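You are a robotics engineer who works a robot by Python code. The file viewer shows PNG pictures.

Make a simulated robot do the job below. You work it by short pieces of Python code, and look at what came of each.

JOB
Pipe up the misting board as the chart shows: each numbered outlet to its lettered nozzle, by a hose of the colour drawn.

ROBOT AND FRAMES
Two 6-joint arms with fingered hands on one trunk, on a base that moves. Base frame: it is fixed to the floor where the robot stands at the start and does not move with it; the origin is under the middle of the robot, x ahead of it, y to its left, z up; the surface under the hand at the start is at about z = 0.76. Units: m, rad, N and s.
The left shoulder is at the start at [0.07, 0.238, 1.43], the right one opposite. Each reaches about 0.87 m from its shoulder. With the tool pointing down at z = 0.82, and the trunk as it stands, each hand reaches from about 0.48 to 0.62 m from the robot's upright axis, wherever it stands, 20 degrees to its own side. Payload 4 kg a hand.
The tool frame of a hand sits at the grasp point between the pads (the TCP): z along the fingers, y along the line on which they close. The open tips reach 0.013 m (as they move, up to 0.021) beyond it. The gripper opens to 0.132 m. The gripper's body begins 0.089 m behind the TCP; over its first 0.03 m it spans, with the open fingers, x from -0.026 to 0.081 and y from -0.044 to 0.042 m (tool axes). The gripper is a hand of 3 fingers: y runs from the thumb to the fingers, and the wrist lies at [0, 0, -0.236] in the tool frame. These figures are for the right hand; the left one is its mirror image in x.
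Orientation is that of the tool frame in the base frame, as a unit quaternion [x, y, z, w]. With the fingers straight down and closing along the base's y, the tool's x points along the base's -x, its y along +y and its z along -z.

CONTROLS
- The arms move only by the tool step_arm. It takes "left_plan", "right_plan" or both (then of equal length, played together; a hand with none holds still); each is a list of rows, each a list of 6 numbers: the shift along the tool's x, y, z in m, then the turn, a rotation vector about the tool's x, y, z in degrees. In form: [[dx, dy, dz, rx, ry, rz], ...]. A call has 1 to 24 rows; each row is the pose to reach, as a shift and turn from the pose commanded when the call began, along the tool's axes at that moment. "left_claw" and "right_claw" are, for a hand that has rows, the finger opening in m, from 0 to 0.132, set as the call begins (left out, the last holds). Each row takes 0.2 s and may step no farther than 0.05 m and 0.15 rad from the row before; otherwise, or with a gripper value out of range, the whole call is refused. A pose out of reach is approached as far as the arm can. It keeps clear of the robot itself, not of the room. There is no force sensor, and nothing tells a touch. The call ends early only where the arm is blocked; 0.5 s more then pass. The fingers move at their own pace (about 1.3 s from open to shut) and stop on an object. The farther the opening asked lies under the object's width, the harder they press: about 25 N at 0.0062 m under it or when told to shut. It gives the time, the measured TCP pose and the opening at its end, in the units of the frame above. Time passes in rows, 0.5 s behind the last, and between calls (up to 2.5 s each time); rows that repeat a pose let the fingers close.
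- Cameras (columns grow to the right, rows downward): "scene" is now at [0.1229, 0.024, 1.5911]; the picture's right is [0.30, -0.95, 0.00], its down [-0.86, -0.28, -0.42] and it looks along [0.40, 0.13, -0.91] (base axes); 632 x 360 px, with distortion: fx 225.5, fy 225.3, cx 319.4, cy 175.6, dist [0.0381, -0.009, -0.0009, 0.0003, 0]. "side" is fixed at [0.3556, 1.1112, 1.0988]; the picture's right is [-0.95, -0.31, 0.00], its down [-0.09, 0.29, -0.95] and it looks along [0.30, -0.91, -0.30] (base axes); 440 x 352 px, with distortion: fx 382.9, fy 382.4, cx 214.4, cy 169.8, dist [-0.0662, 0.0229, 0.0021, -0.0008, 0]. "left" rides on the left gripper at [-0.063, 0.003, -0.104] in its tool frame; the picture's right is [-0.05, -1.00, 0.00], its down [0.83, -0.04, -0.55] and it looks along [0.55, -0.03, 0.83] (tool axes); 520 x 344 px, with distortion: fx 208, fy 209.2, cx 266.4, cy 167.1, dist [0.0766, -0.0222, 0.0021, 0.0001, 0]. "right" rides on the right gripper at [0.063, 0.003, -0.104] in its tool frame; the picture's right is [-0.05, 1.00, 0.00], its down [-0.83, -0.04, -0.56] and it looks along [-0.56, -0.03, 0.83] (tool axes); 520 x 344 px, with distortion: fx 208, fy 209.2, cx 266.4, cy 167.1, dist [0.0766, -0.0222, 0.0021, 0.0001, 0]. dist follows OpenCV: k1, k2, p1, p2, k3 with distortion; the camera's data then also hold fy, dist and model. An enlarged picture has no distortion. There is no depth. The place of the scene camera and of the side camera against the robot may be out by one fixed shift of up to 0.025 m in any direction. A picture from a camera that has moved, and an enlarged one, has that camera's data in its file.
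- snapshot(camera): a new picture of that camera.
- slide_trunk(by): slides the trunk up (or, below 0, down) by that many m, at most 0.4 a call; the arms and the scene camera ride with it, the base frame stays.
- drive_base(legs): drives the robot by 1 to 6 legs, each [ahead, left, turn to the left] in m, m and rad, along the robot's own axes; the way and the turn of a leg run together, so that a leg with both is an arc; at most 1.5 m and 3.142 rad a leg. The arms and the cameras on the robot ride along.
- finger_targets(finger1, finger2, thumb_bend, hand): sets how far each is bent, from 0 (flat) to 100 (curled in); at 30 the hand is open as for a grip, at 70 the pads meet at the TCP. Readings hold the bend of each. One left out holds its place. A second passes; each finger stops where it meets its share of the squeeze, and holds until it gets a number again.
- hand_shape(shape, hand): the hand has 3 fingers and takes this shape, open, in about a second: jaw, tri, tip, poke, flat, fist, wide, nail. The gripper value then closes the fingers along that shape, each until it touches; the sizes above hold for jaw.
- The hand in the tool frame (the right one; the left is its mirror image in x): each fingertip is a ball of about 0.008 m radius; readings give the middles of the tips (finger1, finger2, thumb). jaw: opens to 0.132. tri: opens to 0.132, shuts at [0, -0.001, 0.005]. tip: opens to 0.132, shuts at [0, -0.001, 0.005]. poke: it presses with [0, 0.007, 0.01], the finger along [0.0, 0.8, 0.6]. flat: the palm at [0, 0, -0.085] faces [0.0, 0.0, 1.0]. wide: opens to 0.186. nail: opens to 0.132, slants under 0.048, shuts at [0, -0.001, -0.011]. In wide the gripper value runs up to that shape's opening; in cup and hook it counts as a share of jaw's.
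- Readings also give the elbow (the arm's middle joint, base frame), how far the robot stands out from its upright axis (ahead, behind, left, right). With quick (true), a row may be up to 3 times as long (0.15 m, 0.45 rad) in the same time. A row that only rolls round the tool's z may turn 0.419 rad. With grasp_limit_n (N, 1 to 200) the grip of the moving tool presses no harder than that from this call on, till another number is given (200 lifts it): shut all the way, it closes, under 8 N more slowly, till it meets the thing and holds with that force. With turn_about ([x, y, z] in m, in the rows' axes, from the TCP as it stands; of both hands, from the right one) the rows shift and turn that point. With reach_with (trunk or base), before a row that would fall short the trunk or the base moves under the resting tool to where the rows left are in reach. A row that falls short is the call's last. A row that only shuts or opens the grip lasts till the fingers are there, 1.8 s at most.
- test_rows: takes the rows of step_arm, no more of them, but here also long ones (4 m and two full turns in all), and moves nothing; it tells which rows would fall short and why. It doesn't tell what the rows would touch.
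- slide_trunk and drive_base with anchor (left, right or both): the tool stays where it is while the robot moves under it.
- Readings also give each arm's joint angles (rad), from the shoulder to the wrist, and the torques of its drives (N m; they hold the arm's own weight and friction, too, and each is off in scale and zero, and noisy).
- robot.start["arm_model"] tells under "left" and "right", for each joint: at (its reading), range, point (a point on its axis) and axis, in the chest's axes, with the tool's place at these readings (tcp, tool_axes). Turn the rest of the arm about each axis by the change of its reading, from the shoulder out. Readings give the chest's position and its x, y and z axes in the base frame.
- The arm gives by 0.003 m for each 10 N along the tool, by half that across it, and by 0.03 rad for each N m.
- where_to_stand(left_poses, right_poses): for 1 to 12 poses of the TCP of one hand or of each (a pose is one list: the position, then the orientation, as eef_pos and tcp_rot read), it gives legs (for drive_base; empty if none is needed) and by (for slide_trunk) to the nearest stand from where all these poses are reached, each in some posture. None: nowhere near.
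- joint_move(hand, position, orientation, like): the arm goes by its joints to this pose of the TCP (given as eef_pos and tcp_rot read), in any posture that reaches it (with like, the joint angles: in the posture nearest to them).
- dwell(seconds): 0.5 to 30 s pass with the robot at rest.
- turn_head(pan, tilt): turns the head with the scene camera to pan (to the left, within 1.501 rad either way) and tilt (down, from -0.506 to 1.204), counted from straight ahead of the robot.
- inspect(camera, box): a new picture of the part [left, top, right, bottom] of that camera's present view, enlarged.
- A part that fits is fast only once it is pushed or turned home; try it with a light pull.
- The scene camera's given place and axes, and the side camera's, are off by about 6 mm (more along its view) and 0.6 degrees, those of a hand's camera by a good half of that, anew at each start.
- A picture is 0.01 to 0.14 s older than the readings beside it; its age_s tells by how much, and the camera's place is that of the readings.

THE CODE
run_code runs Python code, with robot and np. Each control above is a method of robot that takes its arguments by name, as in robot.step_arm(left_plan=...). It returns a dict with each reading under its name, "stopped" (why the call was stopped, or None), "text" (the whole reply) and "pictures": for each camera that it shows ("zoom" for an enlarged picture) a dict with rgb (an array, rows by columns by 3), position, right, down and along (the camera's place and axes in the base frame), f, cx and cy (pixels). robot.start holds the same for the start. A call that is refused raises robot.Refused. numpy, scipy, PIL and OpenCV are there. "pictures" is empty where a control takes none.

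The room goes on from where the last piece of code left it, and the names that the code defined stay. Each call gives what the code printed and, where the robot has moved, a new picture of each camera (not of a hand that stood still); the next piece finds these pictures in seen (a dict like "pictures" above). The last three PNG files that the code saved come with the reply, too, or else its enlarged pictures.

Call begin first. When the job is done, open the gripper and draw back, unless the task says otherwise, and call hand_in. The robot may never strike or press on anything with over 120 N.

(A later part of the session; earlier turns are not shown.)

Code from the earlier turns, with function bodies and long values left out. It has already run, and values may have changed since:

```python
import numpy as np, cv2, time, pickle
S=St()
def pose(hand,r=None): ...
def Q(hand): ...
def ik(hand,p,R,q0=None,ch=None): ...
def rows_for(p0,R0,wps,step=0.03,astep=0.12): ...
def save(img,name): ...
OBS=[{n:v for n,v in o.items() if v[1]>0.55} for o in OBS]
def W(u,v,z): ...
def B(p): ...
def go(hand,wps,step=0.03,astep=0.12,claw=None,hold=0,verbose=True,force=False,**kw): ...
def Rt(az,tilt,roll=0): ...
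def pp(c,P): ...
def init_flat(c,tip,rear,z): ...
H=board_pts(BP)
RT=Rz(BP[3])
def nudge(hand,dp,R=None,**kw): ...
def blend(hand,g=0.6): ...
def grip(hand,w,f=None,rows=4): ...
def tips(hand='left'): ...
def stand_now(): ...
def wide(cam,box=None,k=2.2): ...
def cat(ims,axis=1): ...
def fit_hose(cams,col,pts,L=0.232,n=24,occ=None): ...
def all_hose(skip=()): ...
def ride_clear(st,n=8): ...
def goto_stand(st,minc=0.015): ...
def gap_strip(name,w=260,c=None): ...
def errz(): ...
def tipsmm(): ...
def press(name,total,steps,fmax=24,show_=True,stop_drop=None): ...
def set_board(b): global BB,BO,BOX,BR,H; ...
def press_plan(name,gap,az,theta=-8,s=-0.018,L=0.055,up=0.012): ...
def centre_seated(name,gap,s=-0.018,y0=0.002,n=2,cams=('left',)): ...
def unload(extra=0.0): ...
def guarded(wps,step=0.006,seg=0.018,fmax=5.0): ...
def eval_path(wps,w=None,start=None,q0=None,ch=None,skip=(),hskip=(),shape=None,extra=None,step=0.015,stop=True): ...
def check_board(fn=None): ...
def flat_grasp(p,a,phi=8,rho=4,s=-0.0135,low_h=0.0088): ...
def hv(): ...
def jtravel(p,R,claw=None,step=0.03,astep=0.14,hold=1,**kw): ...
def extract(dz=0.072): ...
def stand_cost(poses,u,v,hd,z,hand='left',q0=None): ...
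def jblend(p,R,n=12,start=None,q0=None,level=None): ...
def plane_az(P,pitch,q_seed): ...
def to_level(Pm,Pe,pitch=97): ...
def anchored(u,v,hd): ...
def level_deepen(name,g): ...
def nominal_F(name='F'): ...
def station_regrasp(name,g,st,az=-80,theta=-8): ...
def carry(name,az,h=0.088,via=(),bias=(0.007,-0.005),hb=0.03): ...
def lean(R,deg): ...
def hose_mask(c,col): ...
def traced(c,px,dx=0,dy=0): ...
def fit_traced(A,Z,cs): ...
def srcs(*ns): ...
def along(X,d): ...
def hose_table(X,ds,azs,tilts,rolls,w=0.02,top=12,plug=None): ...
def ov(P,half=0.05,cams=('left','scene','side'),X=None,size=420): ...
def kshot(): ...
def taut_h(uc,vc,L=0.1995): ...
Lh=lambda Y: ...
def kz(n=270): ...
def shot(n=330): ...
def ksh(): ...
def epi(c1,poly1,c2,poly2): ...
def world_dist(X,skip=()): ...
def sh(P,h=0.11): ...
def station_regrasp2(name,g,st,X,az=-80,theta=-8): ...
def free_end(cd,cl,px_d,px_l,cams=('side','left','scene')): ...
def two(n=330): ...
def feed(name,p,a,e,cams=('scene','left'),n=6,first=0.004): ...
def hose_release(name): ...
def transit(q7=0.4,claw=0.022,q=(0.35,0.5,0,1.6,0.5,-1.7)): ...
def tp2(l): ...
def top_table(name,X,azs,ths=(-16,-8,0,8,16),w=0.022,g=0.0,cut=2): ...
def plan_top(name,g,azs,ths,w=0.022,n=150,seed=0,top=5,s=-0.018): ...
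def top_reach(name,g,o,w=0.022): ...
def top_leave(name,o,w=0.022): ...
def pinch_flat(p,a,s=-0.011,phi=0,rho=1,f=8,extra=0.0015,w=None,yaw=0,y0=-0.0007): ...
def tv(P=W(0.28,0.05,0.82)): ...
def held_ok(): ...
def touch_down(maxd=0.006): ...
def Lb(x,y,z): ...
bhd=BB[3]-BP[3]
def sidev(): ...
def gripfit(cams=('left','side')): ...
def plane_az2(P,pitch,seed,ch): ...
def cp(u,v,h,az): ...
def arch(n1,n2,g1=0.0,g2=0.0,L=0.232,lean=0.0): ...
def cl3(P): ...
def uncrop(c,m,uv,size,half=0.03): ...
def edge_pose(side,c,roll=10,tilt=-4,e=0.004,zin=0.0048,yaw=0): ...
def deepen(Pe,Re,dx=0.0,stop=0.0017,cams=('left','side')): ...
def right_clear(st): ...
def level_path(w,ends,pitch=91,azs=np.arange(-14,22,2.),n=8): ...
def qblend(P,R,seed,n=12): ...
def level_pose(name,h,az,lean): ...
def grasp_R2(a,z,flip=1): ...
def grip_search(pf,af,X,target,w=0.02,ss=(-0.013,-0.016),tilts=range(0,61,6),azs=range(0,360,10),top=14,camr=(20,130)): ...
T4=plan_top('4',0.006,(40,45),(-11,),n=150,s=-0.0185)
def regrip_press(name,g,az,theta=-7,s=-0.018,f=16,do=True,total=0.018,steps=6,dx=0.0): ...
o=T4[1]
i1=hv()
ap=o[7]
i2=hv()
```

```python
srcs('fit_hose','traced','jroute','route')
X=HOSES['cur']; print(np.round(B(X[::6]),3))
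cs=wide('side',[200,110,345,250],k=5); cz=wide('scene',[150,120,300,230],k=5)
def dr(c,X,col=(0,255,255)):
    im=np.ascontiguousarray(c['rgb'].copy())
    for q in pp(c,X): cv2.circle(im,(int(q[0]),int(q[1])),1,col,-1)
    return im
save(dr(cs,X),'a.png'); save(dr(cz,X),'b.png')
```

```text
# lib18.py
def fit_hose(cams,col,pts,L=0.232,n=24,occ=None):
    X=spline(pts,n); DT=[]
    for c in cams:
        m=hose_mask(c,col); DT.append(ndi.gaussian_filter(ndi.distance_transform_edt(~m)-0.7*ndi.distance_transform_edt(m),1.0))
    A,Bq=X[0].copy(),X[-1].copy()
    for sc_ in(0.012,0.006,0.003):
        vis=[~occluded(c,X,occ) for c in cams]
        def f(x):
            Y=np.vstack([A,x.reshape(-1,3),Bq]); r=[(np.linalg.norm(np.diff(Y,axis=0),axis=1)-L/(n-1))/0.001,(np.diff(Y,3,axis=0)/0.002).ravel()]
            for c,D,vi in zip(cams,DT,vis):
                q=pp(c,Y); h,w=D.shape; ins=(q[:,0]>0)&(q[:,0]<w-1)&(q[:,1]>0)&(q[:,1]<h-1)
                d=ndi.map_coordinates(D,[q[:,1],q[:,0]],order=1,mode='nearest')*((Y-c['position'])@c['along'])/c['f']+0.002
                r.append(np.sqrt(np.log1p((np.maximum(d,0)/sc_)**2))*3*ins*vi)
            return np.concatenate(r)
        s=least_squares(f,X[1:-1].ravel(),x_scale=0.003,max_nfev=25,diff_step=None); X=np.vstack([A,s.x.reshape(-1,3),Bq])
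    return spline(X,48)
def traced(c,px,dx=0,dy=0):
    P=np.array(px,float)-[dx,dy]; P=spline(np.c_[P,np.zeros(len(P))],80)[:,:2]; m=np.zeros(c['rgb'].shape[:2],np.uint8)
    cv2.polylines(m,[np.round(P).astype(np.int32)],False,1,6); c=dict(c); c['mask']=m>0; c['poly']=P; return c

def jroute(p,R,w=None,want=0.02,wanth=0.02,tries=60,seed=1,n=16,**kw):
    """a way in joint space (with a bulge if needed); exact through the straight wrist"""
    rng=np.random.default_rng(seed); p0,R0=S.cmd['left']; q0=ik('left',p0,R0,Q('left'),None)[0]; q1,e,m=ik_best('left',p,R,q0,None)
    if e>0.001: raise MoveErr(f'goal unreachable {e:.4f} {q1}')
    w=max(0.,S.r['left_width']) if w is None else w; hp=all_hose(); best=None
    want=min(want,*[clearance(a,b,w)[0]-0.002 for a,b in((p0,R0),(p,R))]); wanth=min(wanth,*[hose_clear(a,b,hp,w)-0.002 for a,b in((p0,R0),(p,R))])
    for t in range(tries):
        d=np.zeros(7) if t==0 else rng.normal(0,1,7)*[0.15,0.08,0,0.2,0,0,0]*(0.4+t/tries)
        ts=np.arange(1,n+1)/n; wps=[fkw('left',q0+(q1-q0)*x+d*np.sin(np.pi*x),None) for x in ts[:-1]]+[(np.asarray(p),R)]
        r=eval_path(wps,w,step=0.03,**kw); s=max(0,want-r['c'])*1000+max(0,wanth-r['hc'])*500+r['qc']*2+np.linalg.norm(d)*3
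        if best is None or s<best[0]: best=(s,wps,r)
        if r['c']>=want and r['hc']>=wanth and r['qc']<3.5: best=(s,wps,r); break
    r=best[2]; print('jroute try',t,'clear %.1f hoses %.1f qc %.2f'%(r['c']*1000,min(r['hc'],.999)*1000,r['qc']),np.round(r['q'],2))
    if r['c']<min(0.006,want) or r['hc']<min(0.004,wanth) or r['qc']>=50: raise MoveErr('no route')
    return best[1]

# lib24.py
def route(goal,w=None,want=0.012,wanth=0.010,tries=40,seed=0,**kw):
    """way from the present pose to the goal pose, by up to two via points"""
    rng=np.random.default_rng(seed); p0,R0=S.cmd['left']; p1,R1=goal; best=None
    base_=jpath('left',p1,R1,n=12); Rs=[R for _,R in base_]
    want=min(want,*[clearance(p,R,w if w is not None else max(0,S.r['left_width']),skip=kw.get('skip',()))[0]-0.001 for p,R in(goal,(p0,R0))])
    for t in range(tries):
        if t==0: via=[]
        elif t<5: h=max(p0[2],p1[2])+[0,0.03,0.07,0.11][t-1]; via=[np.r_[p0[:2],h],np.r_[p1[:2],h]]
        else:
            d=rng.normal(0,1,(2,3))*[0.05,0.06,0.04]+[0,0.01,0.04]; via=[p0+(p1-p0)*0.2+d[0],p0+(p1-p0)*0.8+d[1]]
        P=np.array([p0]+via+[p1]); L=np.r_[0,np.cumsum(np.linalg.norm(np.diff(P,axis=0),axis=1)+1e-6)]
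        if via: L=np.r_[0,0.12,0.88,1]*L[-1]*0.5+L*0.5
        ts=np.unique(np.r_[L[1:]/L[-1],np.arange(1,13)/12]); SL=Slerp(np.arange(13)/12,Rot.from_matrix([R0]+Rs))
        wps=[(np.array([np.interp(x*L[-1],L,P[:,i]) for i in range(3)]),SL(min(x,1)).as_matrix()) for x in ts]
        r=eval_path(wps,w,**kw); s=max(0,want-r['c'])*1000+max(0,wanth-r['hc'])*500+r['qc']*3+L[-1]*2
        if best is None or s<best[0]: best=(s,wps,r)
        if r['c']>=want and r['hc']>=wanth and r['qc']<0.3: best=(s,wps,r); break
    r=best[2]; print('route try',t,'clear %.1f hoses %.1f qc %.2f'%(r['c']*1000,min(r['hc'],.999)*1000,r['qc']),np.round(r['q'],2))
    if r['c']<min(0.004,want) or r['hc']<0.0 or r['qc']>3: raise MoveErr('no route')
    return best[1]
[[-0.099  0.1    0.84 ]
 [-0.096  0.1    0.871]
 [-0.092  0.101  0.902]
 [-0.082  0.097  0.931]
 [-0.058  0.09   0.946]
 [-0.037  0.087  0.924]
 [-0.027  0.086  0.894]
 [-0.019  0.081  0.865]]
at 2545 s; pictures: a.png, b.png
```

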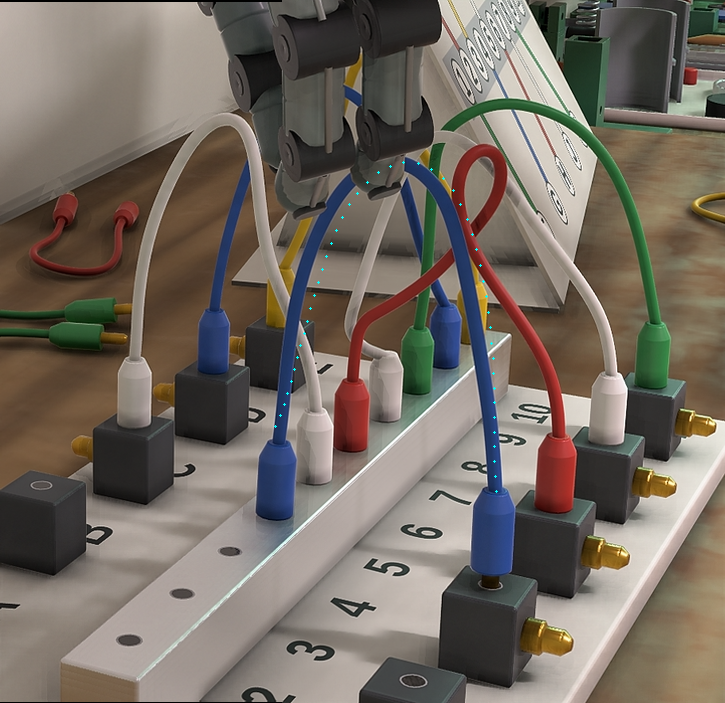

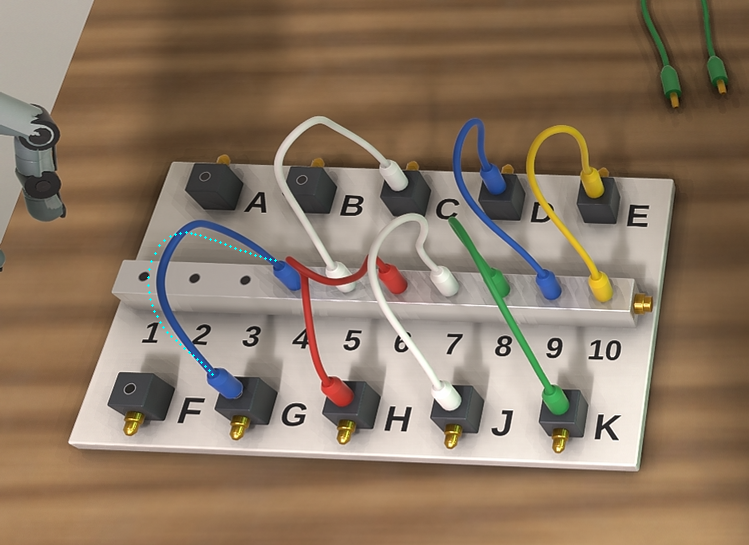

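```python
c1=traced(cs,[(495,490),(488,380),(475,280),(455,205),(430,172),(400,160),(370,165),(340,190),(310,245),(292,330),(280,440)])
c2=traced(cz,[(210,373),(180,340),(163,300),(163,262),(178,233),(198,222),(222,228),(250,245),(277,264)])
X=fit_hose([c1,c2],'blue',np.vstack([H['G']+[0,0,0.034],X[4:-4:4],H['4']+[0,0,0.028]]))
HOSES['cur']=X
save(cat([dr(cs,X)]),'a.png'); save(dr(cz,X),'b.png')
top_table('G',X,range(60,200,15),ths=(-12,-8,-4),g=0.006)
TG=plan_top('G',0.006,[100,110,120,130,175,185],[-10,-7],s=-0.0185)
```

```text
60 [(-12, 12, -10, 45, 1), (-8, 13, -16, 42, 1), (-4, 14, -20, 39, 1)]
75 [(-12, 12, -3, 51, 1), (-8, 13, -10, 49, 1), (-4, 13, -16, 48, 1)]
90 [(-12, 12, 3, 56, 0), (-8, 13, -4, 56, 0), (-4, 14, -11, 56, 0)]
105 [(-12, 13, 8, 51, 0), (-8, 14, 1, 51, 0), (-4, 14, -6, 51, 0)]
120 [(-12, 13, 9, 46, 0), (-8, 14, 6, 45, 0), (-4, 15, -1, 44, 0)]
135 [(-12, 13, 8, 39, 0), (-8, 14, 3, 38, 0), (-4, 14, -1, 36, 0)]
150 [(-12, 12, 8, 32, 0), (-8, 13, 2, 30, 0), (-4, 14, -5, 28, 0)]
165 [(-12, 12, 9, 25, 0), (-8, 13, 2, 23, 0), (-4, 13, -4, 21, 0)]
180 [(-12, 12, 10, 19, 0), (-8, 13, 5, 18, 0), (-4, 14, 1, 17, 0)]
195 [(-12, 13, 11, 18, 0), (-8, 14, 6, 18, 0), (-4, 14, -1, 19, 0)]
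0 az 185 th -10 hoses 8.2 (end 4.6) clear 13.0 via [-0.014 -0.006  0.052] [-0.043  0.036  0.135] loop 0
1 az 130 th -10 hoses 5.0 (end 2.6) clear 13.9 via [0.    0.    0.045] [0.    0.    0.135] loop 0
2 az 110 th -10 hoses 5.6 (end 4.2) clear 14.1 via [-0.024  0.021  0.05 ] [0.024 0.012 0.135] loop 0
3 az 120 th -7 hoses 3.6 (end 1.8) clear 14.6 via [0.    0.    0.045] [0.    0.    0.135] loop 0
4 az 120 th -10 hoses 3.6 (end 4.0) clear 14.1 via [0.    0.    0.045] [0.    0.    0.135] loop 0
at 2545 s; pictures: a.png, b.png
```

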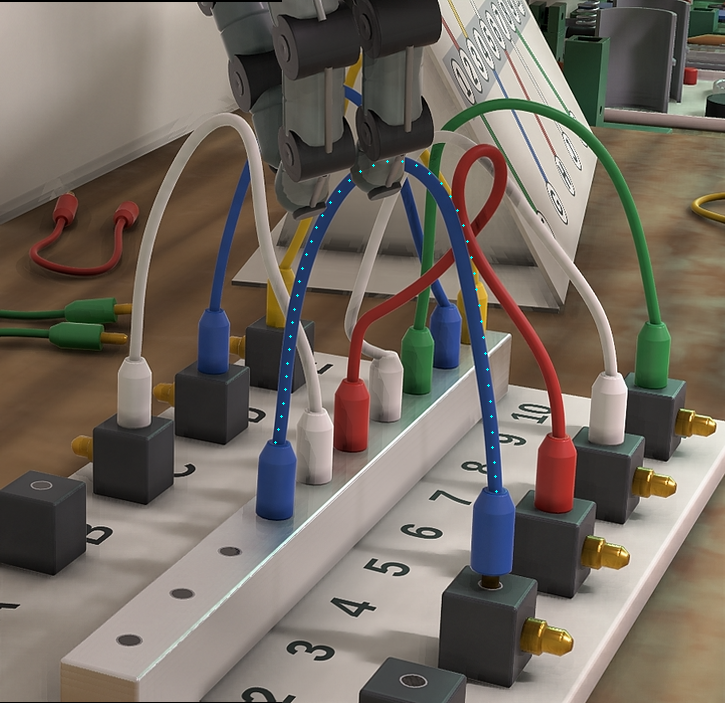

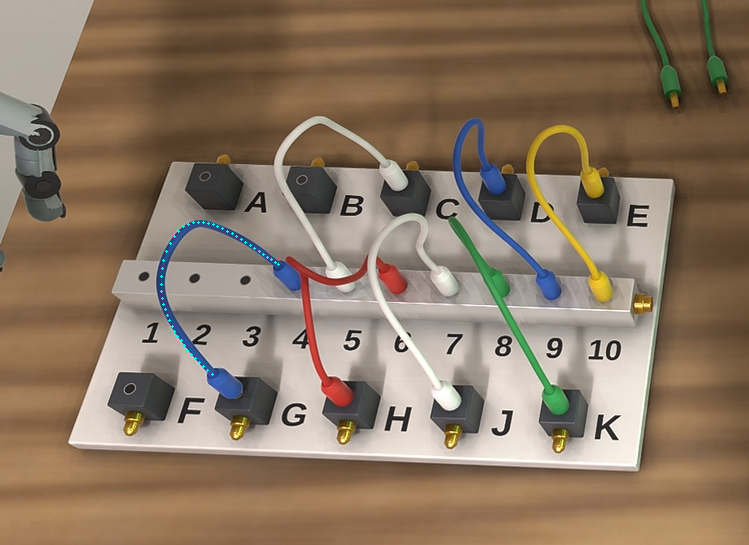

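```python
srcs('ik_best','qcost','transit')
print(np.round(Q('left'),2))
TG=plan_top('G',0.006,[120,125,185],[-8,-9],s=-0.0185,top=6)
for o in TG:
    for seed in([0.1,0.3,0,1.4,0.5,-1.2,-2],[0.1,0.3,0,1.4,0.5,-1.2,2],list(Q('left'))):
        q,e,m=ik('left',*o[7][0],seed,None)
        r=eval_path(o[7][1:]+[(o[5]-[0,0,0.015],o[6])],w=0.022,start=o[7][0],q0=q,skip=('G',),stop=False)
        print(o[3],o[4],np.round(q,2),round(e,4),'->',np.round(r['q'],2),'qc %.1f c %.1f hc %.1f'%(r['qc'],r['c']*1000,r['hc']*1000))
```

```text
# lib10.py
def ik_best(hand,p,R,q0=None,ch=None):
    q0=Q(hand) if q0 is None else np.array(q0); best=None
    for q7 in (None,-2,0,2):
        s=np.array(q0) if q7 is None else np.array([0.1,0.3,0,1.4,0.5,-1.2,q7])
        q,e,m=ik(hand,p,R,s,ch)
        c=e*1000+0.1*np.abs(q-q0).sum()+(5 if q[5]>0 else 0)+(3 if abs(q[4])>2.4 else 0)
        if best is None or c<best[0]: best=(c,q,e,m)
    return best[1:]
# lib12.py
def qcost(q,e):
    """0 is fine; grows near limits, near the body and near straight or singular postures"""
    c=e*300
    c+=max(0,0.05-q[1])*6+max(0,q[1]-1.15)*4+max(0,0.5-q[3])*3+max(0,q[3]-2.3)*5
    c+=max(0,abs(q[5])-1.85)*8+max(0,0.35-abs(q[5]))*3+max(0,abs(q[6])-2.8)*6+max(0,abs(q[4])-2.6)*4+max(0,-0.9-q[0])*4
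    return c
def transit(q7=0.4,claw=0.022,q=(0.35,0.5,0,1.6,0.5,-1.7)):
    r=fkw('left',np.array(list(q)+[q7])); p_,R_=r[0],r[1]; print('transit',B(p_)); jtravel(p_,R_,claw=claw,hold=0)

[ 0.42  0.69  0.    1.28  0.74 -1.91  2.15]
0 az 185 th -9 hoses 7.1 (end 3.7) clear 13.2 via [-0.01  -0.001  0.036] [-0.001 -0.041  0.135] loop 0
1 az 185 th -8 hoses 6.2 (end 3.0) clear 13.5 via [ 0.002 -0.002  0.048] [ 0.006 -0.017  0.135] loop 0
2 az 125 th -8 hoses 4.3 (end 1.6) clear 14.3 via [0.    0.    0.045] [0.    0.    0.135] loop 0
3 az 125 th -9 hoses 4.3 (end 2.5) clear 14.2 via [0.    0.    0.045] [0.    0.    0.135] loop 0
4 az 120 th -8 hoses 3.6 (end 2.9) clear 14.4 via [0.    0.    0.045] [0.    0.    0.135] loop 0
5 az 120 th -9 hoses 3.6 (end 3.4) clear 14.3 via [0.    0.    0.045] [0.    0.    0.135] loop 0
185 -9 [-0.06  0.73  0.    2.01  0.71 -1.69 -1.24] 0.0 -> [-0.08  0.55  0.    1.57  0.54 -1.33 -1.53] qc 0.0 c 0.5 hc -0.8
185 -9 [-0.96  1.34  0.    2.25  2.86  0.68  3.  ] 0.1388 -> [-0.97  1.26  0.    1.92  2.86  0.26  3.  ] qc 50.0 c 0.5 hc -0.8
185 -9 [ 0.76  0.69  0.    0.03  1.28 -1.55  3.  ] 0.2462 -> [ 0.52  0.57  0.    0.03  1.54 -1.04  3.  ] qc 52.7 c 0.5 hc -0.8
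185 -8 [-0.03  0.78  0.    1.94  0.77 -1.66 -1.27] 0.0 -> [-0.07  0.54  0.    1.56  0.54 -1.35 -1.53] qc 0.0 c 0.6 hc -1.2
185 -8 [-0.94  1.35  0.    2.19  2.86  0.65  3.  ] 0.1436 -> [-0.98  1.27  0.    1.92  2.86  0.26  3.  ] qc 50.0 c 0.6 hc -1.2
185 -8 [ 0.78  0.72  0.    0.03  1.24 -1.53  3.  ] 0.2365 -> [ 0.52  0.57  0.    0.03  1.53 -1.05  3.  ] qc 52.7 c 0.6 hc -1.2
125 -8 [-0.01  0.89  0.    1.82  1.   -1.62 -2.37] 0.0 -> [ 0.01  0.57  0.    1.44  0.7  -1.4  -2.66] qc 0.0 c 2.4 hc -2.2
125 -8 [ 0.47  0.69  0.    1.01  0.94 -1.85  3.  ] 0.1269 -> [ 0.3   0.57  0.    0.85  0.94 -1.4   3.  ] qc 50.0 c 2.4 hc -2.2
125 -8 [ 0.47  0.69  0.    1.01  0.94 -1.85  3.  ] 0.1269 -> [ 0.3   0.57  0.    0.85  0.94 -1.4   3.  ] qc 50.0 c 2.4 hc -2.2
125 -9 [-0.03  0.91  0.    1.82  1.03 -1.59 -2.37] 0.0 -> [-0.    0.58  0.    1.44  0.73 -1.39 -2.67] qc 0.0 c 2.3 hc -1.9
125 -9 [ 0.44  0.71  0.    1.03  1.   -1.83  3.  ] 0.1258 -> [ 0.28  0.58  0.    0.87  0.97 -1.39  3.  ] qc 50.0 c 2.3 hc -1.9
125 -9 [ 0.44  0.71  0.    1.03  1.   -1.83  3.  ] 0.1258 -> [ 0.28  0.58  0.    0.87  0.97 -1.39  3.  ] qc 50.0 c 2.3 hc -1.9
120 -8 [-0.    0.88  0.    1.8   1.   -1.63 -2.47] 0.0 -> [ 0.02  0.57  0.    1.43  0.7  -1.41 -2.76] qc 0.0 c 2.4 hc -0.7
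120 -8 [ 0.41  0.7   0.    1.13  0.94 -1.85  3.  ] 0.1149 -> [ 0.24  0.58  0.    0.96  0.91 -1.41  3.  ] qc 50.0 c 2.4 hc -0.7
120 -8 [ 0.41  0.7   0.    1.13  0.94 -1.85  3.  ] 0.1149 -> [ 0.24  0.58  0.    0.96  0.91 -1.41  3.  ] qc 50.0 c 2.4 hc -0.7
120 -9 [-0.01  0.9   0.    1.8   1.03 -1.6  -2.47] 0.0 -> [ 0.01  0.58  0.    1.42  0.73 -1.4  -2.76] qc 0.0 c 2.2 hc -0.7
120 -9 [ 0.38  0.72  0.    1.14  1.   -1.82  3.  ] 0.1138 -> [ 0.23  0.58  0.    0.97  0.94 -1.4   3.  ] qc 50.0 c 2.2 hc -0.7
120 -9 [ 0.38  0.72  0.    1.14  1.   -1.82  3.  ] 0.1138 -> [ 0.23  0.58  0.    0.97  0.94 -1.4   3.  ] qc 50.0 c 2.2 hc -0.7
at 2545 s; pictures: none, as the robot has not moved
```

```python
o=TG[1]
transit(q7=0.4)
jtravel(*o[7][0],claw=0.022)
print(np.round(Q('left'),2))
```

```text
transit [0.0299 0.0818 0.9895]
jroute try 0 clear 126.6 hoses 34.7 qc 0.00 [ 0.35  0.5   0.    1.6   0.5  -1.7   0.4 ]
left B [0.0321 0.0805 0.9896] err mm [ 2.2 -1.2  0.1] deg [-0.15  0.14 -0.18] w 0.0226 q [ 0.34  0.5   0.    1.61  0.51 -1.7   0.4 ]
jroute try 6 clear 121.3 hoses 22.1 qc 0.00 [-0.03  0.79  0.    1.94  0.77 -1.66 -1.27]
left B [-0.092   0.0868  0.9665] err mm [ 1.4  1.5 -3.6] deg [-0.15  0.06 -0.41] w 0.0226 q [-0.04  0.78  0.    1.94  0.77 -1.66 -1.27]
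[-0.04  0.78  0.    1.94  0.77 -1.66 -1.27]
at 2552 s; pictures: scene, left, side
```

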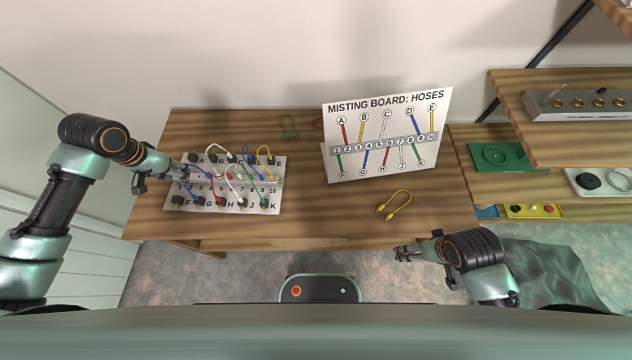

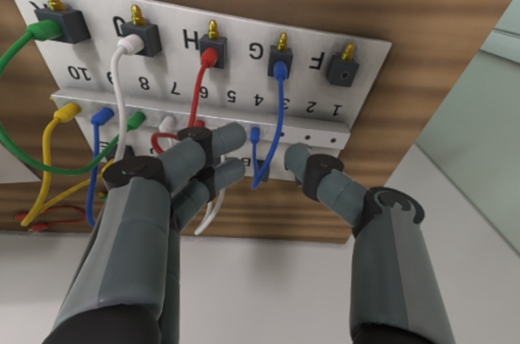

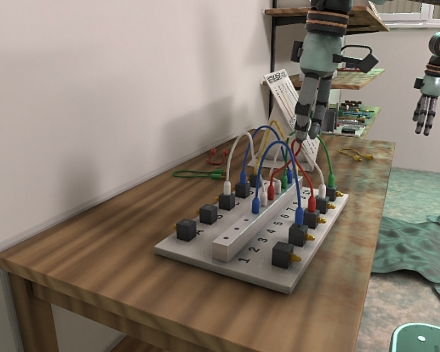

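```python
g=top_reach('G',0.006,o); print(g)
```

```text
route try 0 clear 121.3 hoses 23.7 qc 0.00 [-0.03  0.78  0.    1.94  0.76 -1.67 -1.27]
left B [-0.0925  0.0857  0.9673] err mm [ 0.8  0.4 -2.8] deg [-0.17  0.06 -0.07] w 0.0226 q [-0.04  0.78  0.    1.94  0.77 -1.66 -1.27]
lag 0.0034065877912961093
  off [2.6 0.6 2. ] [(43, 51)]
  off [ 0.1 -0.4  1.3] [(40, 51)]
G gap mm 5.78 axis [-0.042  0.009 -0.999] xy [1.5 1.3] [(8, 29), (44, 51), (0, 9)]
0.005777504868263117
at 2562 s; pictures: scene, left, side, a.png
```

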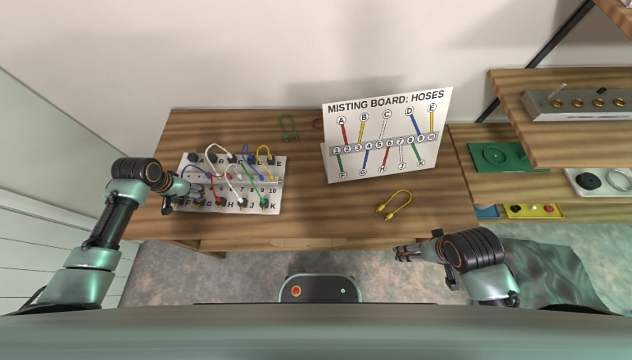

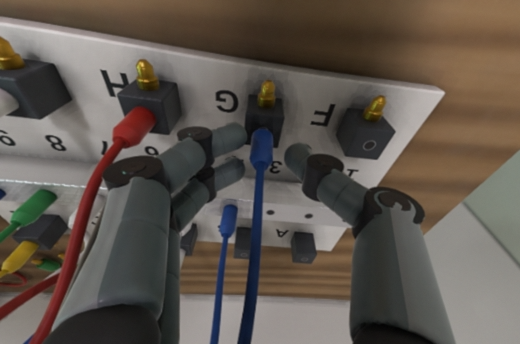

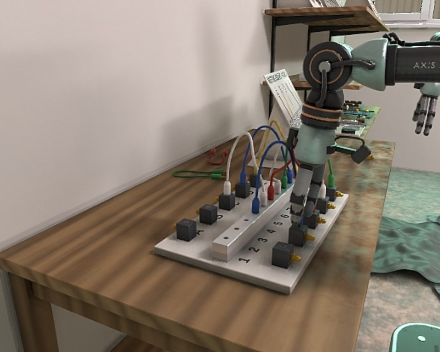

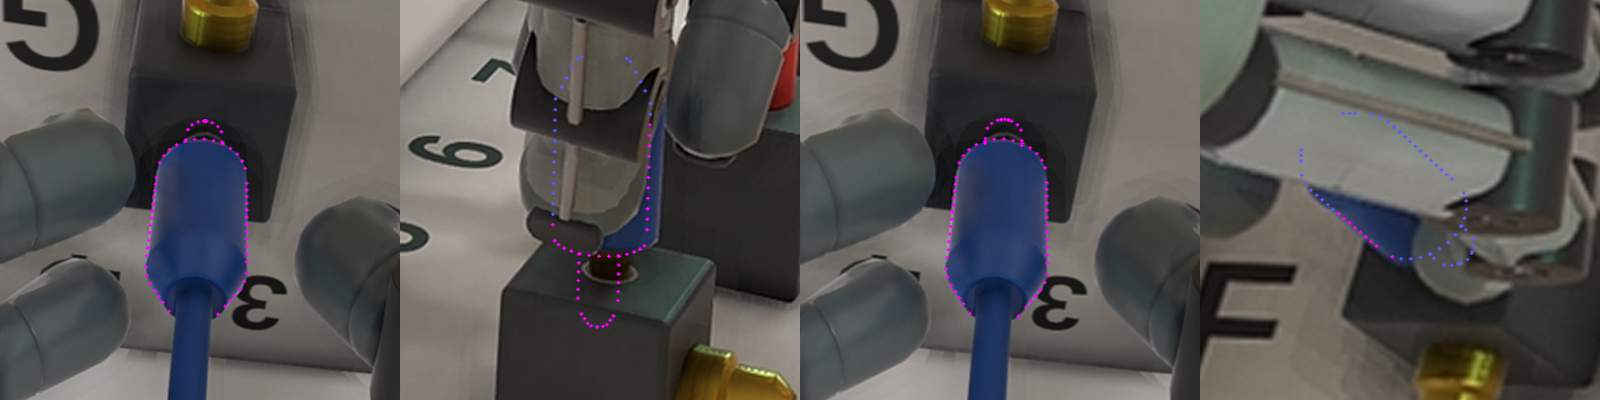

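```python
grip('left',0,f=16,rows=6); i1=hv()
t_=np.array(tipsmm()); print(t_)
if abs(t_[0,1]-t_[1,1])<3.5:
    st=press('G',0.018,6,fmax=20); save(cat(st),'b.png')
    print('lag',round(errz()*1000,1),'tips above top',np.round((tips('left')[:,2]-H['G'][2])*1000,1))
save(cat([i1,hv()]),'a.png')
```

```text
grip 0.0029 [69.0, 71.0, 68.0] [[-11.9, 8.9, 6.6], [11.5, 6.4, 2.8], [-0.1, -10.8, 4.5]]
[[-11.9   8.9   6.6]
 [ 11.5   6.4   2.8]
 [ -0.1 -10.8   4.5]]
  down 0.2 mm  F [-0.4  0.1 -2.8] [[-11.7, 9.5, 4.4], [11.5, 6.4, 2.8], [-0.3, -9.6, 3.1]]
  down 0.1 mm  F [ 1.6 -0.9 -8.7] [[-11.7, 9.5, 4.4], [11.5, 6.4, 2.8], [-0.3, -9.6, 3.1]]
  down 0.4 mm  F [  2.7  -2.  -14.6] [[-11.7, 9.5, 4.4], [11.5, 6.4, 2.8], [-0.3, -9.6, 3.1]]
  down 3.1 mm  F [  4.4  -2.4 -19. ] [[-11.7, 9.5, 4.4], [12.3, 3.2, 5.0], [-0.3, -9.6, 3.1]]
  down 7.8 mm  F [  1.6  -1.9 -11.3] [[-11.7, 9.5, 4.4], [12.2, 4.6, 2.3], [-0.3, -9.6, 3.1]]
  down 8.3 mm  F [  2.8  -2.4 -17.3] [[-11.7, 9.5, 4.4], [12.2, 4.6, 2.3], [-0.3, -9.6, 3.1]]
lag 10.0 tips above top [13.2 18.8 16.2]
at 2571 s; pictures: scene, left, side, b.png, a.png
```

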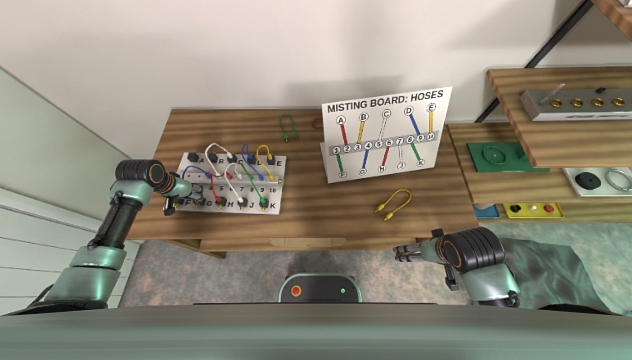

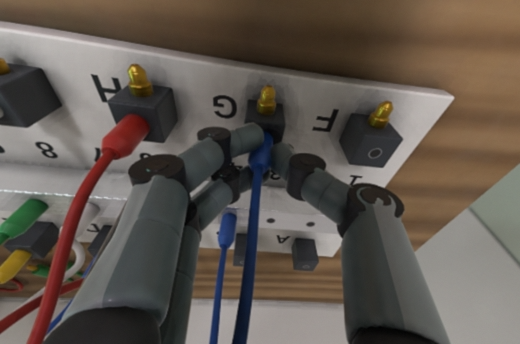

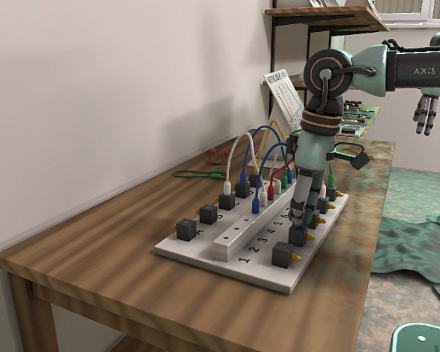

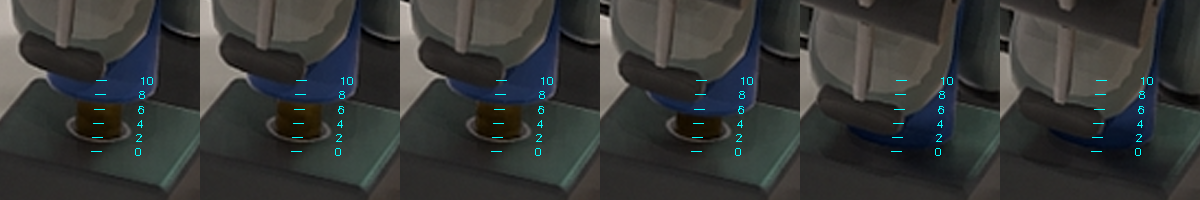

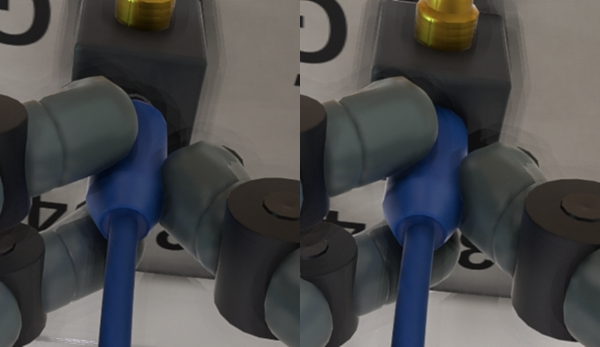

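```python
top_leave('G',o)
HOSES['4']=HOSES.pop('cur')
save(cat([gap_strip('4',300),gap_strip('G',300)]),'b.png'); cs=check_board(); print(BB)
```

```text
grip 0.0232 [63.0, 63.0, 63.0] [[-11.5, 18.6, 5.4], [12.1, 18.5, 4.4], [-0.6, -19.7, 4.2]]
lag 0.00329359820961515
board shift [-14.1  20.1] turn -2.68 [(4, [-0.0, -0.0])]
[  0.4892   0.4137   0.8061 -10.8046   0.038    0.076    0.088    0.    ]
at 2580 s; pictures: scene, left, side, b.png
```

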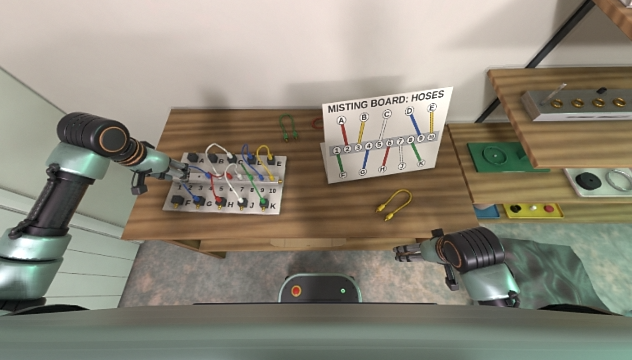

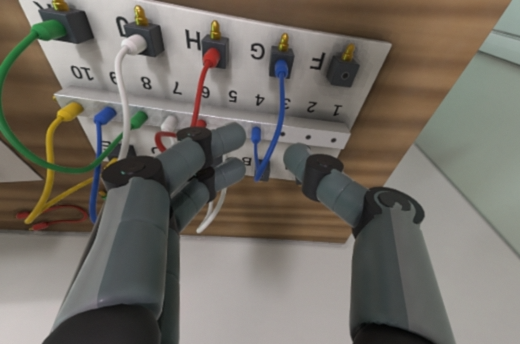

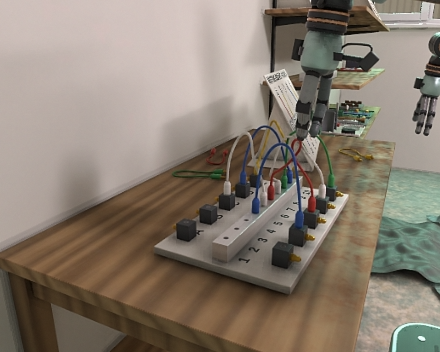

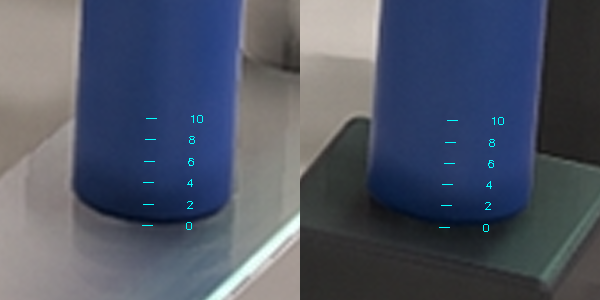

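```python
c=wide('scene',[230,80,470,250],k=4)
im=np.ascontiguousarray(c['rgb'].copy())
for u in np.arange(-0.2,0.36,0.1):
    for v in np.arange(-0.7,0.0,0.1):
        q=pp(c,W(u,v,0.76))[0]
        cv2.circle(im,(int(q[0]),int(q[1])),2,(0,255,255),-1); cv2.putText(im,'%.1f,%.1f'%(u,v),(int(q[0])+3,int(q[1])-3),0,0.35,(0,255,255))
save(im,'a.png'); cY=c
print(OBS if len(str(OBS))<2000 else type(OBS)); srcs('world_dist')
```

```text
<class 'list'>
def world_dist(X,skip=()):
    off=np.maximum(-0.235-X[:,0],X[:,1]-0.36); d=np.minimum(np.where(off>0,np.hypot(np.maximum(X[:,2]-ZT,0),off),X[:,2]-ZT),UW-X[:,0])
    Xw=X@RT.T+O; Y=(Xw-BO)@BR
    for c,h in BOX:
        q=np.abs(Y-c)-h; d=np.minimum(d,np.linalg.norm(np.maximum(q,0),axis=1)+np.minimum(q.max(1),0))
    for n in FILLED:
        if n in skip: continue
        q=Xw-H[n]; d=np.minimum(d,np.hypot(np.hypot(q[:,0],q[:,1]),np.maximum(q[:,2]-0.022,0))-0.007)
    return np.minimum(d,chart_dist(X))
at 2580 s; pictures: a.png
```

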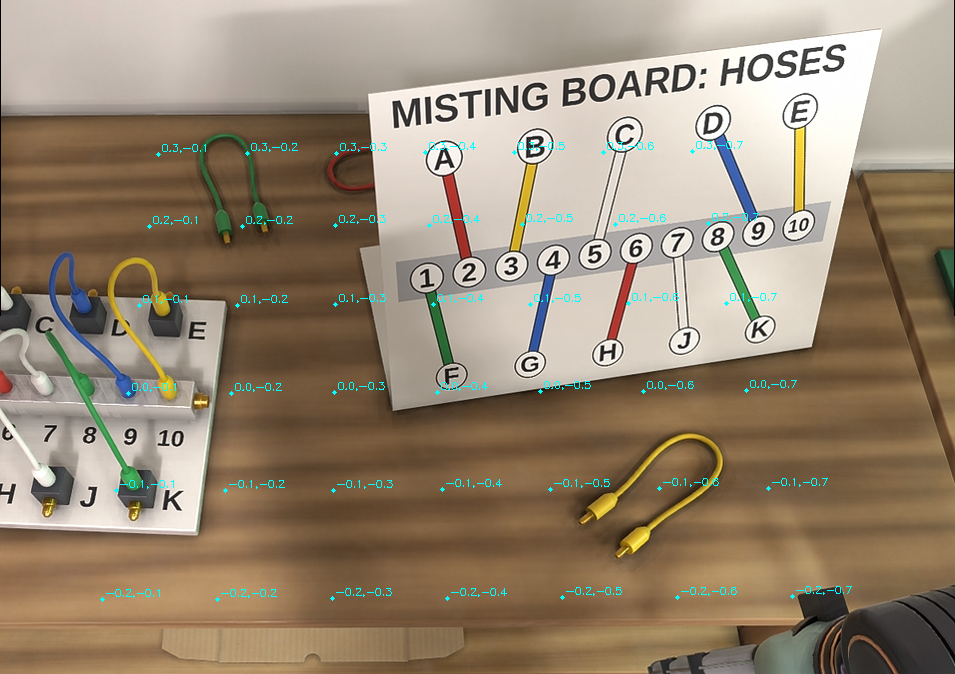

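```python
pY,aY=init_flat(cY,(580,521),(616,497),0.768); print(B(pY),aY@RT)
pY2,aY2=init_flat(cY,(618,555),(649,529),0.768); print(B(pY2),aY2@RT)
pg,Rg,d=flat_grasp(pY,aY,phi=0,rho=1,s=-0.011); print(clearance(pg,Rg,0.024))
pg2,Rg2,d=flat_grasp(pY2,aY2,phi=0,rho=1,s=-0.011); print(clearance(pg2,Rg2,0.024))
for c_ in(-0.185,-0.19,-0.195):
    Pe,Re=edge_pose('back',c_,tilt=-6,e=0.0035); sp=hand_spheres(0.0165)
    print(c_,B(Pe),clearance(Pe+[0,0,0.004],Re,0.0165),hose_clear(Pe,Re,all_hose(),0.0165))
for st in [(-0.53,-0.32,0,1.24),(-0.53,-0.45,0,1.24),(-0.53,-0.5,0,1.26),(-0.53,-0.55,0,1.26),(-0.50,-0.55,0,1.3),(-0.53,-0.62,0,1.26),(-0.53,-0.7,0,1.26)]:
    c1,q1=stand_cost([(pg,Rg)],*st); c2,q2=stand_cost([(Pe,Re)],*st)
    print(st,round(c1,2),np.round(q1[0],2),round(c2,2),np.round(q2[0],2),round(right_clear(st),3))
print(B(pose('right')[0]))
```

```text
[-0.1258 -0.5329  0.768 ] [-0.5373  0.8434  0.    ]
[-0.157  -0.5608  0.768 ] [-0.6068  0.7949  0.    ]
(np.float64(-9.437173231463276e-05), 14)
(np.float64(-9.437173231463276e-05), 14)
-0.185 [ 0.095  -0.1704  0.7869] (np.float64(0.0046039563649804644), 46) 0.02187013846832712
-0.19 [ 0.0948 -0.1754  0.7869] (np.float64(0.0046039563649804644), 46) 0.02675764087163184
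-0.195 [ 0.0945 -0.1804  0.7869] (np.float64(0.0046039563649804644), 46) 0.03166945240834606
(-0.53, -0.32, 0, 1.24) 58.89 [ 0.96 -0.4   0.    0.03  0.44 -1.26  0.74] 3.22 [ 1.11 -0.19  0.    0.19 -0.16 -1.49  0.15] 0.026
(-0.53, -0.45, 0, 1.24) 40.87 [ 0.36 -0.4   0.    1.21  0.05 -1.8   0.76] 0.24 [ 0.96  0.01  0.    0.5  -0.11 -1.63 -0.06] 0.026
(-0.53, -0.5, 0, 1.26) 32.02 [ 0.23 -0.4   0.    1.39 -0.07 -1.79  0.68] 1.35 [ 1.09  0.09  0.    0.19 -0.08 -1.43 -0.12] 0.027
(-0.53, -0.55, 0, 1.26) 24.22 [ 0.14 -0.4   0.    1.57 -0.17 -1.82  0.61] 2.61 [ 1.08  0.17  0.    0.19 -0.06 -1.41 -0.2 ] 0.027
(-0.5, -0.55, 0, 1.3) 24.06 [ 0.02 -0.4   0.    1.57 -0.17 -1.7   0.58] 0.45 [ 0.93  0.17  0.    0.35 -0.03 -1.44 -0.19] 0.021
(-0.53, -0.62, 0, 1.26) 12.81 [ 0.04 -0.4   0.    1.75 -0.3  -1.82  0.52] 5.62 [ 1.08  0.27  0.    0.19 -0.02 -1.36 -0.3 ] 0.027
(-0.53, -0.7, 0, 1.26) 2.24 [-0.03 -0.32  0.    1.88 -0.34 -1.82  0.47] 10.77 [ 1.07  0.38  0.    0.19  0.02 -1.29 -0.41] 0.027
[-0.2811 -0.6151  0.8805]
at 2580 s; pictures: none, as the robot has not moved
```

```python
Pe,Re=edge_pose('back',-0.19,tilt=-6,e=0.0035)
Pf=Lb(-0.1155,-0.195,0.787); Rf=Rt(bhd-90,-3)
res=[]
for hd in(0,-15,-25,-35,-45):
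  for u in(-0.49,-0.53):
    for v in(-0.45,-0.55,-0.65,-0.75):
      for z in(1.24,1.32):
        st=(u,v,hd,z); c1,q1=stand_cost([(pg,Rg)],*st)
        if c1>2.5: continue
        c2,q2=stand_cost([(Pe,Re)],*st); c3,q3=stand_cost([(Pf,Rf)],*st)
        res.append((c1+c2,st,round(c1,2),np.round(q1[0],2),round(c2,2),np.round(q2[0],2),round(c3,2),round(right_clear(st),3)))
for r in sorted(res,key=lambda t:t[0])[:12]: print(r[1:])
print(S.r.get('stands_out') or [ (k,v) for k,v in S.r.items() if 'out' in k])
```

```text
((-0.49, -0.65, -35, 1.32), 0.0, array([-0.6 ,  0.35,  0.  ,  2.14,  0.27, -1.52,  1.37]), 0.0, array([-0.25,  1.1 ,  0.  ,  0.86,  1.24, -1.24, -0.11]), np.float64(23.93), np.float64(0.171))
((-0.49, -0.65, -25, 1.32), 0.0, array([-0.42,  0.07,  0.  ,  2.07,  0.05, -1.64,  1.04]), 0.0, array([ 0.2 ,  0.88,  0.  ,  0.8 ,  0.77, -1.43, -0.19]), np.float64(16.4), np.float64(0.121))
((-0.53, -0.65, -35, 1.32), 0.0, array([-0.49,  0.43,  0.  ,  2.06,  0.36, -1.53,  1.38]), np.float64(0.04), array([ 0.19,  0.99,  0.  ,  0.49,  0.93, -1.3 , -0.32]), np.float64(20.04), np.float64(0.209))
((-0.53, -0.65, -45, 1.32), 0.0, array([-0.76,  0.77,  0.  ,  2.12,  0.54, -1.26,  1.75]), np.float64(0.13), array([-0.22,  1.1 ,  0.  ,  0.46,  1.39, -1.18, -0.35]), np.float64(23.73), np.float64(0.263))
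((-0.49, -0.75, -25, 1.24), np.float64(0.15), array([-0.69,  0.99,  0.  ,  2.33,  0.7 , -1.4 ,  1.63]), 0.0, array([ 0.31,  1.06,  0.  ,  0.58,  0.85, -1.47, -0.43]), np.float64(27.31), np.float64(0.107))
((-0.53, -0.55, -45, 1.32), 0.0, array([-0.44,  0.28,  0.  ,  2.06,  0.24, -1.6 ,  1.48]), np.float64(0.17), array([-0.52,  1.19,  0.  ,  1.  ,  1.46, -1.13,  0.12]), np.float64(25.91), np.float64(0.263))
((-0.53, -0.55, -35, 1.32), np.float64(0.27), array([-0.28,  0.  ,  0.  ,  1.97, -0.01, -1.68,  1.18]), 0.0, array([-0.  ,  0.96,  0.  ,  0.96,  0.95, -1.41,  0.06]), np.float64(16.98), np.float64(0.209))
((-0.49, -0.65, -45, 1.32), 0.0, array([-0.83,  0.65,  0.  ,  2.19,  0.42, -1.28,  1.73]), np.float64(0.31), array([-0.75,  1.23,  0.  ,  0.84,  1.77, -0.98, -0.18]), np.float64(27.31), np.float64(0.224))
((-0.49, -0.65, -25, 1.24), np.float64(0.38), array([-0.39,  0.11,  0.  ,  2.3 ,  0.09, -1.9 ,  1.07]), 0.0, array([ 0.02,  1.08,  0.  ,  1.1 ,  1.01, -1.55, -0.03]), np.float64(34.18), np.float64(0.107))
((-0.53, -0.65, -35, 1.24), 0.0, array([-0.51,  0.67,  0.  ,  2.3 ,  0.56, -1.66,  1.6 ]), np.float64(0.43), array([-0.24,  1.26,  0.  ,  0.91,  1.35, -1.35, -0.09]), np.float64(35.71), np.float64(0.2))
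((-0.53, -0.65, -25, 1.24), np.float64(0.5), array([-0.27,  0.2 ,  0.  ,  2.2 ,  0.19, -1.91,  1.12]), 0.0, array([ 0.35,  0.94,  0.  ,  0.83,  0.74, -1.6 , -0.2 ]), np.float64(29.14), np.float64(0.147))
((-0.49, -0.75, -15, 1.24), 0.0, array([-0.37,  0.4 ,  0.  ,  2.25,  0.37, -1.83,  1.08]), np.float64(0.57), array([ 0.83,  0.81,  0.  ,  0.31,  0.34, -1.44, -0.54]), np.float64(21.28), np.float64(0.059))
[('stands out', [0.453, 0.249, 0.541, 0.404]), ("right joints allow a turn about the tool's z of", [4.363, -1.396]), ("left joints allow a turn about the tool's z of", [1.745, -4.189])]
at 2580 s; pictures: none, as the robot has not moved
```

```python
st=(-0.52,-0.62,-30,1.32)
print(stand_cost([(pg+[0,0,0.1],Rg),(pg,Rg),(W(-0.1,-0.27,0.80),Re),(Pe,Re)],*st))
jtravel(W(-0.16,0.0,1.0),Rt(-30,10),claw=0.026,hold=0)
print(ride_clear(st))
```

```text
(np.float64(21.84294011300839), [array([-0.3113,  0.2067,  0.    ,  2.3001,  0.1973, -1.9698,  1.2337]), array([-0.3636,  0.1295,  0.    ,  2.0218,  0.1065, -1.649 ,  1.1463]), array([-1.0468,  1.5709,  0.    ,  1.8231,  1.2865, -0.7947,  0.8474]), array([-1.1519,  1.8086,  0.    ,  1.3146,  2.0537, -0.5505,  0.1316])])
jroute try 0 clear 121.8 hoses 26.4 qc 0.00 [-0.23  0.86  0.    2.29  0.86 -1.65  1.59]
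left B [-0.1591 -0.0025  1.0003] err mm [ 0.9 -2.5  0.3] deg [-0.05  0.17  0.3 ] w 0.0268 q [-0.22  0.85  0.    2.3   0.86 -1.66  1.6 ]
[np.float64(0.08783163878955239), np.float64(0.0552328325549343)]
at 2588 s; pictures: scene, left, side
```

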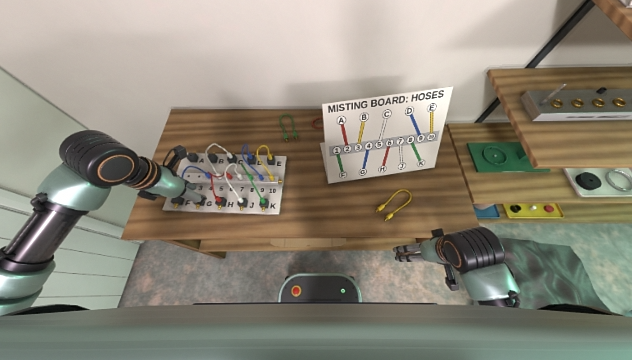

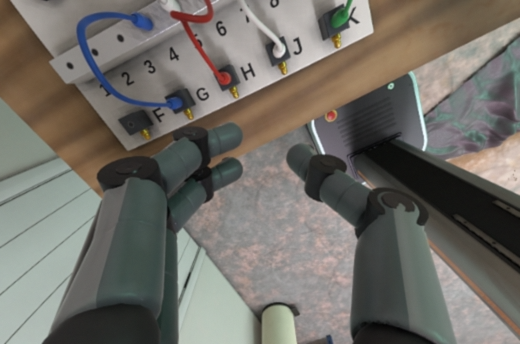

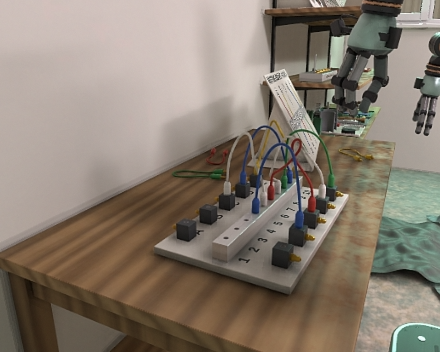

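```python
def drag_cost(wps,st):
    ps=rows_for(*wps[0],wps[1:],0.04,0.2); c,qs=stand_cost([wps[0]]+ps,*st); qs=np.array(qs)
    return round(c,2),np.round(qs.min(0),2),np.round(qs.max(0),2),round(np.abs(np.diff(qs,axis=0)).max(),2)
wps=[(pg,Rg),(W(-0.13,-0.42,0.79),Rt(-65,0)),(W(-0.08,-0.26,0.795),Rt(-90,0)),(W(0.06,-0.225,0.80),Rt(-92,-3)),(Pe+[0,0,0.012],Re),(Pe,Re)]
res=[]
for hd in(-15,-20,-25,-30,-35):
  for u in(-0.49,-0.52,-0.55):
    for v in(-0.55,-0.6,-0.65,-0.7):
      for z in(1.28,1.34):
        st=(u,v,hd,z)
        if stand_cost([(pg,Rg)],*st)[0]>1.5 or stand_cost([(Pe,Re)],*st)[0]>0.8: continue
        res.append((drag_cost(wps,st),st))
for r in sorted(res,key=lambda t:t[0][0])[:8]: print(r)
print([ (round(clearance(p,R,0.012)[0],3),round(hose_clear(p,R,all_hose(),0.012),3)) for p,R in rows_for(*wps[0],wps[1:],0.05,0.2)])
```

```text
((np.float64(0.61), array([-0.79, -0.05,  0.  ,  0.59, -0.06, -1.6 , -0.29]), array([ 0.46,  1.24,  0.  ,  2.06,  1.07, -0.87,  1.03]), np.float64(0.36)), (-0.49, -0.65, -20, 1.34))
((np.float64(0.7), array([-0.7 , -0.07,  0.  ,  0.62, -0.08, -1.64, -0.13]), array([ 0.4 ,  1.14,  0.  ,  1.99,  1.  , -0.99,  1.12]), np.float64(0.34)), (-0.55, -0.55, -30, 1.34))
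((np.float64(0.75), array([-0.75, -0.07,  0.  ,  0.63, -0.09, -1.62, -0.2 ]), array([ 0.41,  1.19,  0.  ,  2.03,  1.02, -0.93,  1.07]), np.float64(0.34)), (-0.52, -0.6, -25, 1.34))
((np.float64(1.09), array([-0.84, -0.13,  0.  ,  0.89, -0.14, -1.62, -0.  ]), array([ 0.18,  1.22,  0.  ,  2.06,  1.01, -0.88,  1.13]), np.float64(0.27)), (-0.52, -0.55, -30, 1.34))
((np.float64(1.11), array([-0.92, -0.14,  0.  ,  0.89, -0.14, -1.6 , -0.08]), array([ 0.19,  1.31,  0.  ,  2.1 ,  1.03, -0.78,  1.09]), np.float64(0.27)), (-0.49, -0.6, -25, 1.34))
((np.float64(1.2), array([-0.53, -0.15,  0.  ,  0.49, -0.16, -1.82, -0.34]), array([ 0.73,  1.24,  0.  ,  2.12,  1.11, -1.14,  0.95]), np.float64(0.41)), (-0.52, -0.65, -15, 1.28))
((np.float64(1.27), array([-0.52, -0.16,  0.  ,  0.41, -0.17, -1.62, -0.34]), array([ 0.66,  1.  ,  0.  ,  2.02,  0.92, -1.16,  0.86]), np.float64(0.42)), (-0.49, -0.65, -15, 1.34))
((np.float64(1.27), array([-0.51, -0.16,  0.  ,  0.55, -0.18, -1.84, -0.25]), array([ 0.68,  1.2 ,  0.  ,  2.09,  1.07, -1.18,  0.99]), np.float64(0.39)), (-0.55, -0.6, -20, 1.28))
[(np.float64(0.005), np.float64(0.312)), (np.float64(0.01), np.float64(0.274)), (np.float64(0.016), np.float64(0.237)), (np.float64(0.017), np.float64(0.198)), (np.float64(0.018), np.float64(0.159)), (np.float64(0.019), np.float64(0.122)), (np.float64(0.021), np.float64(0.084)), (np.float64(0.022), np.float64(0.072)), (np.float64(0.019), np.float64(0.053)), (np.float64(0.004), np.float64(0.038)), (np.float64(0.008), np.float64(0.034)), (np.float64(0.01), np.float64(0.025)), (np.float64(0.0), np.float64(0.027))]
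at 2588 s; pictures: none, as the robot has not moved
```

```python
st=(-0.52,-0.60,-26,1.34)
goto_stand(st)
print(np.round(stand_now(),3))
jtravel(pg+[0,0,0.065],Rg,claw=0.026,hold=2)
c=wide('left',k=2); save(c['rgb'],'a.png'); cL=c
```

```text
base B [-0.5193 -0.5995] hd -25.92
chest z 1.3421
[ -0.519  -0.599 -25.925   1.342]
jroute try 0 clear 64.9 hoses 224.5 qc 0.87 [-0.25 -0.09  0.    2.08 -0.1  -1.81  0.97]
left B [-0.1193 -0.5409  0.8373] err mm [ 0.7  1.4 -1.7] deg [-0.25 -0.17  0.31] w 0.0268 q [-0.26 -0.08  0.    2.09 -0.09 -1.8   0.98]
at 2597 s; pictures: scene, right, left, side, a.png
```

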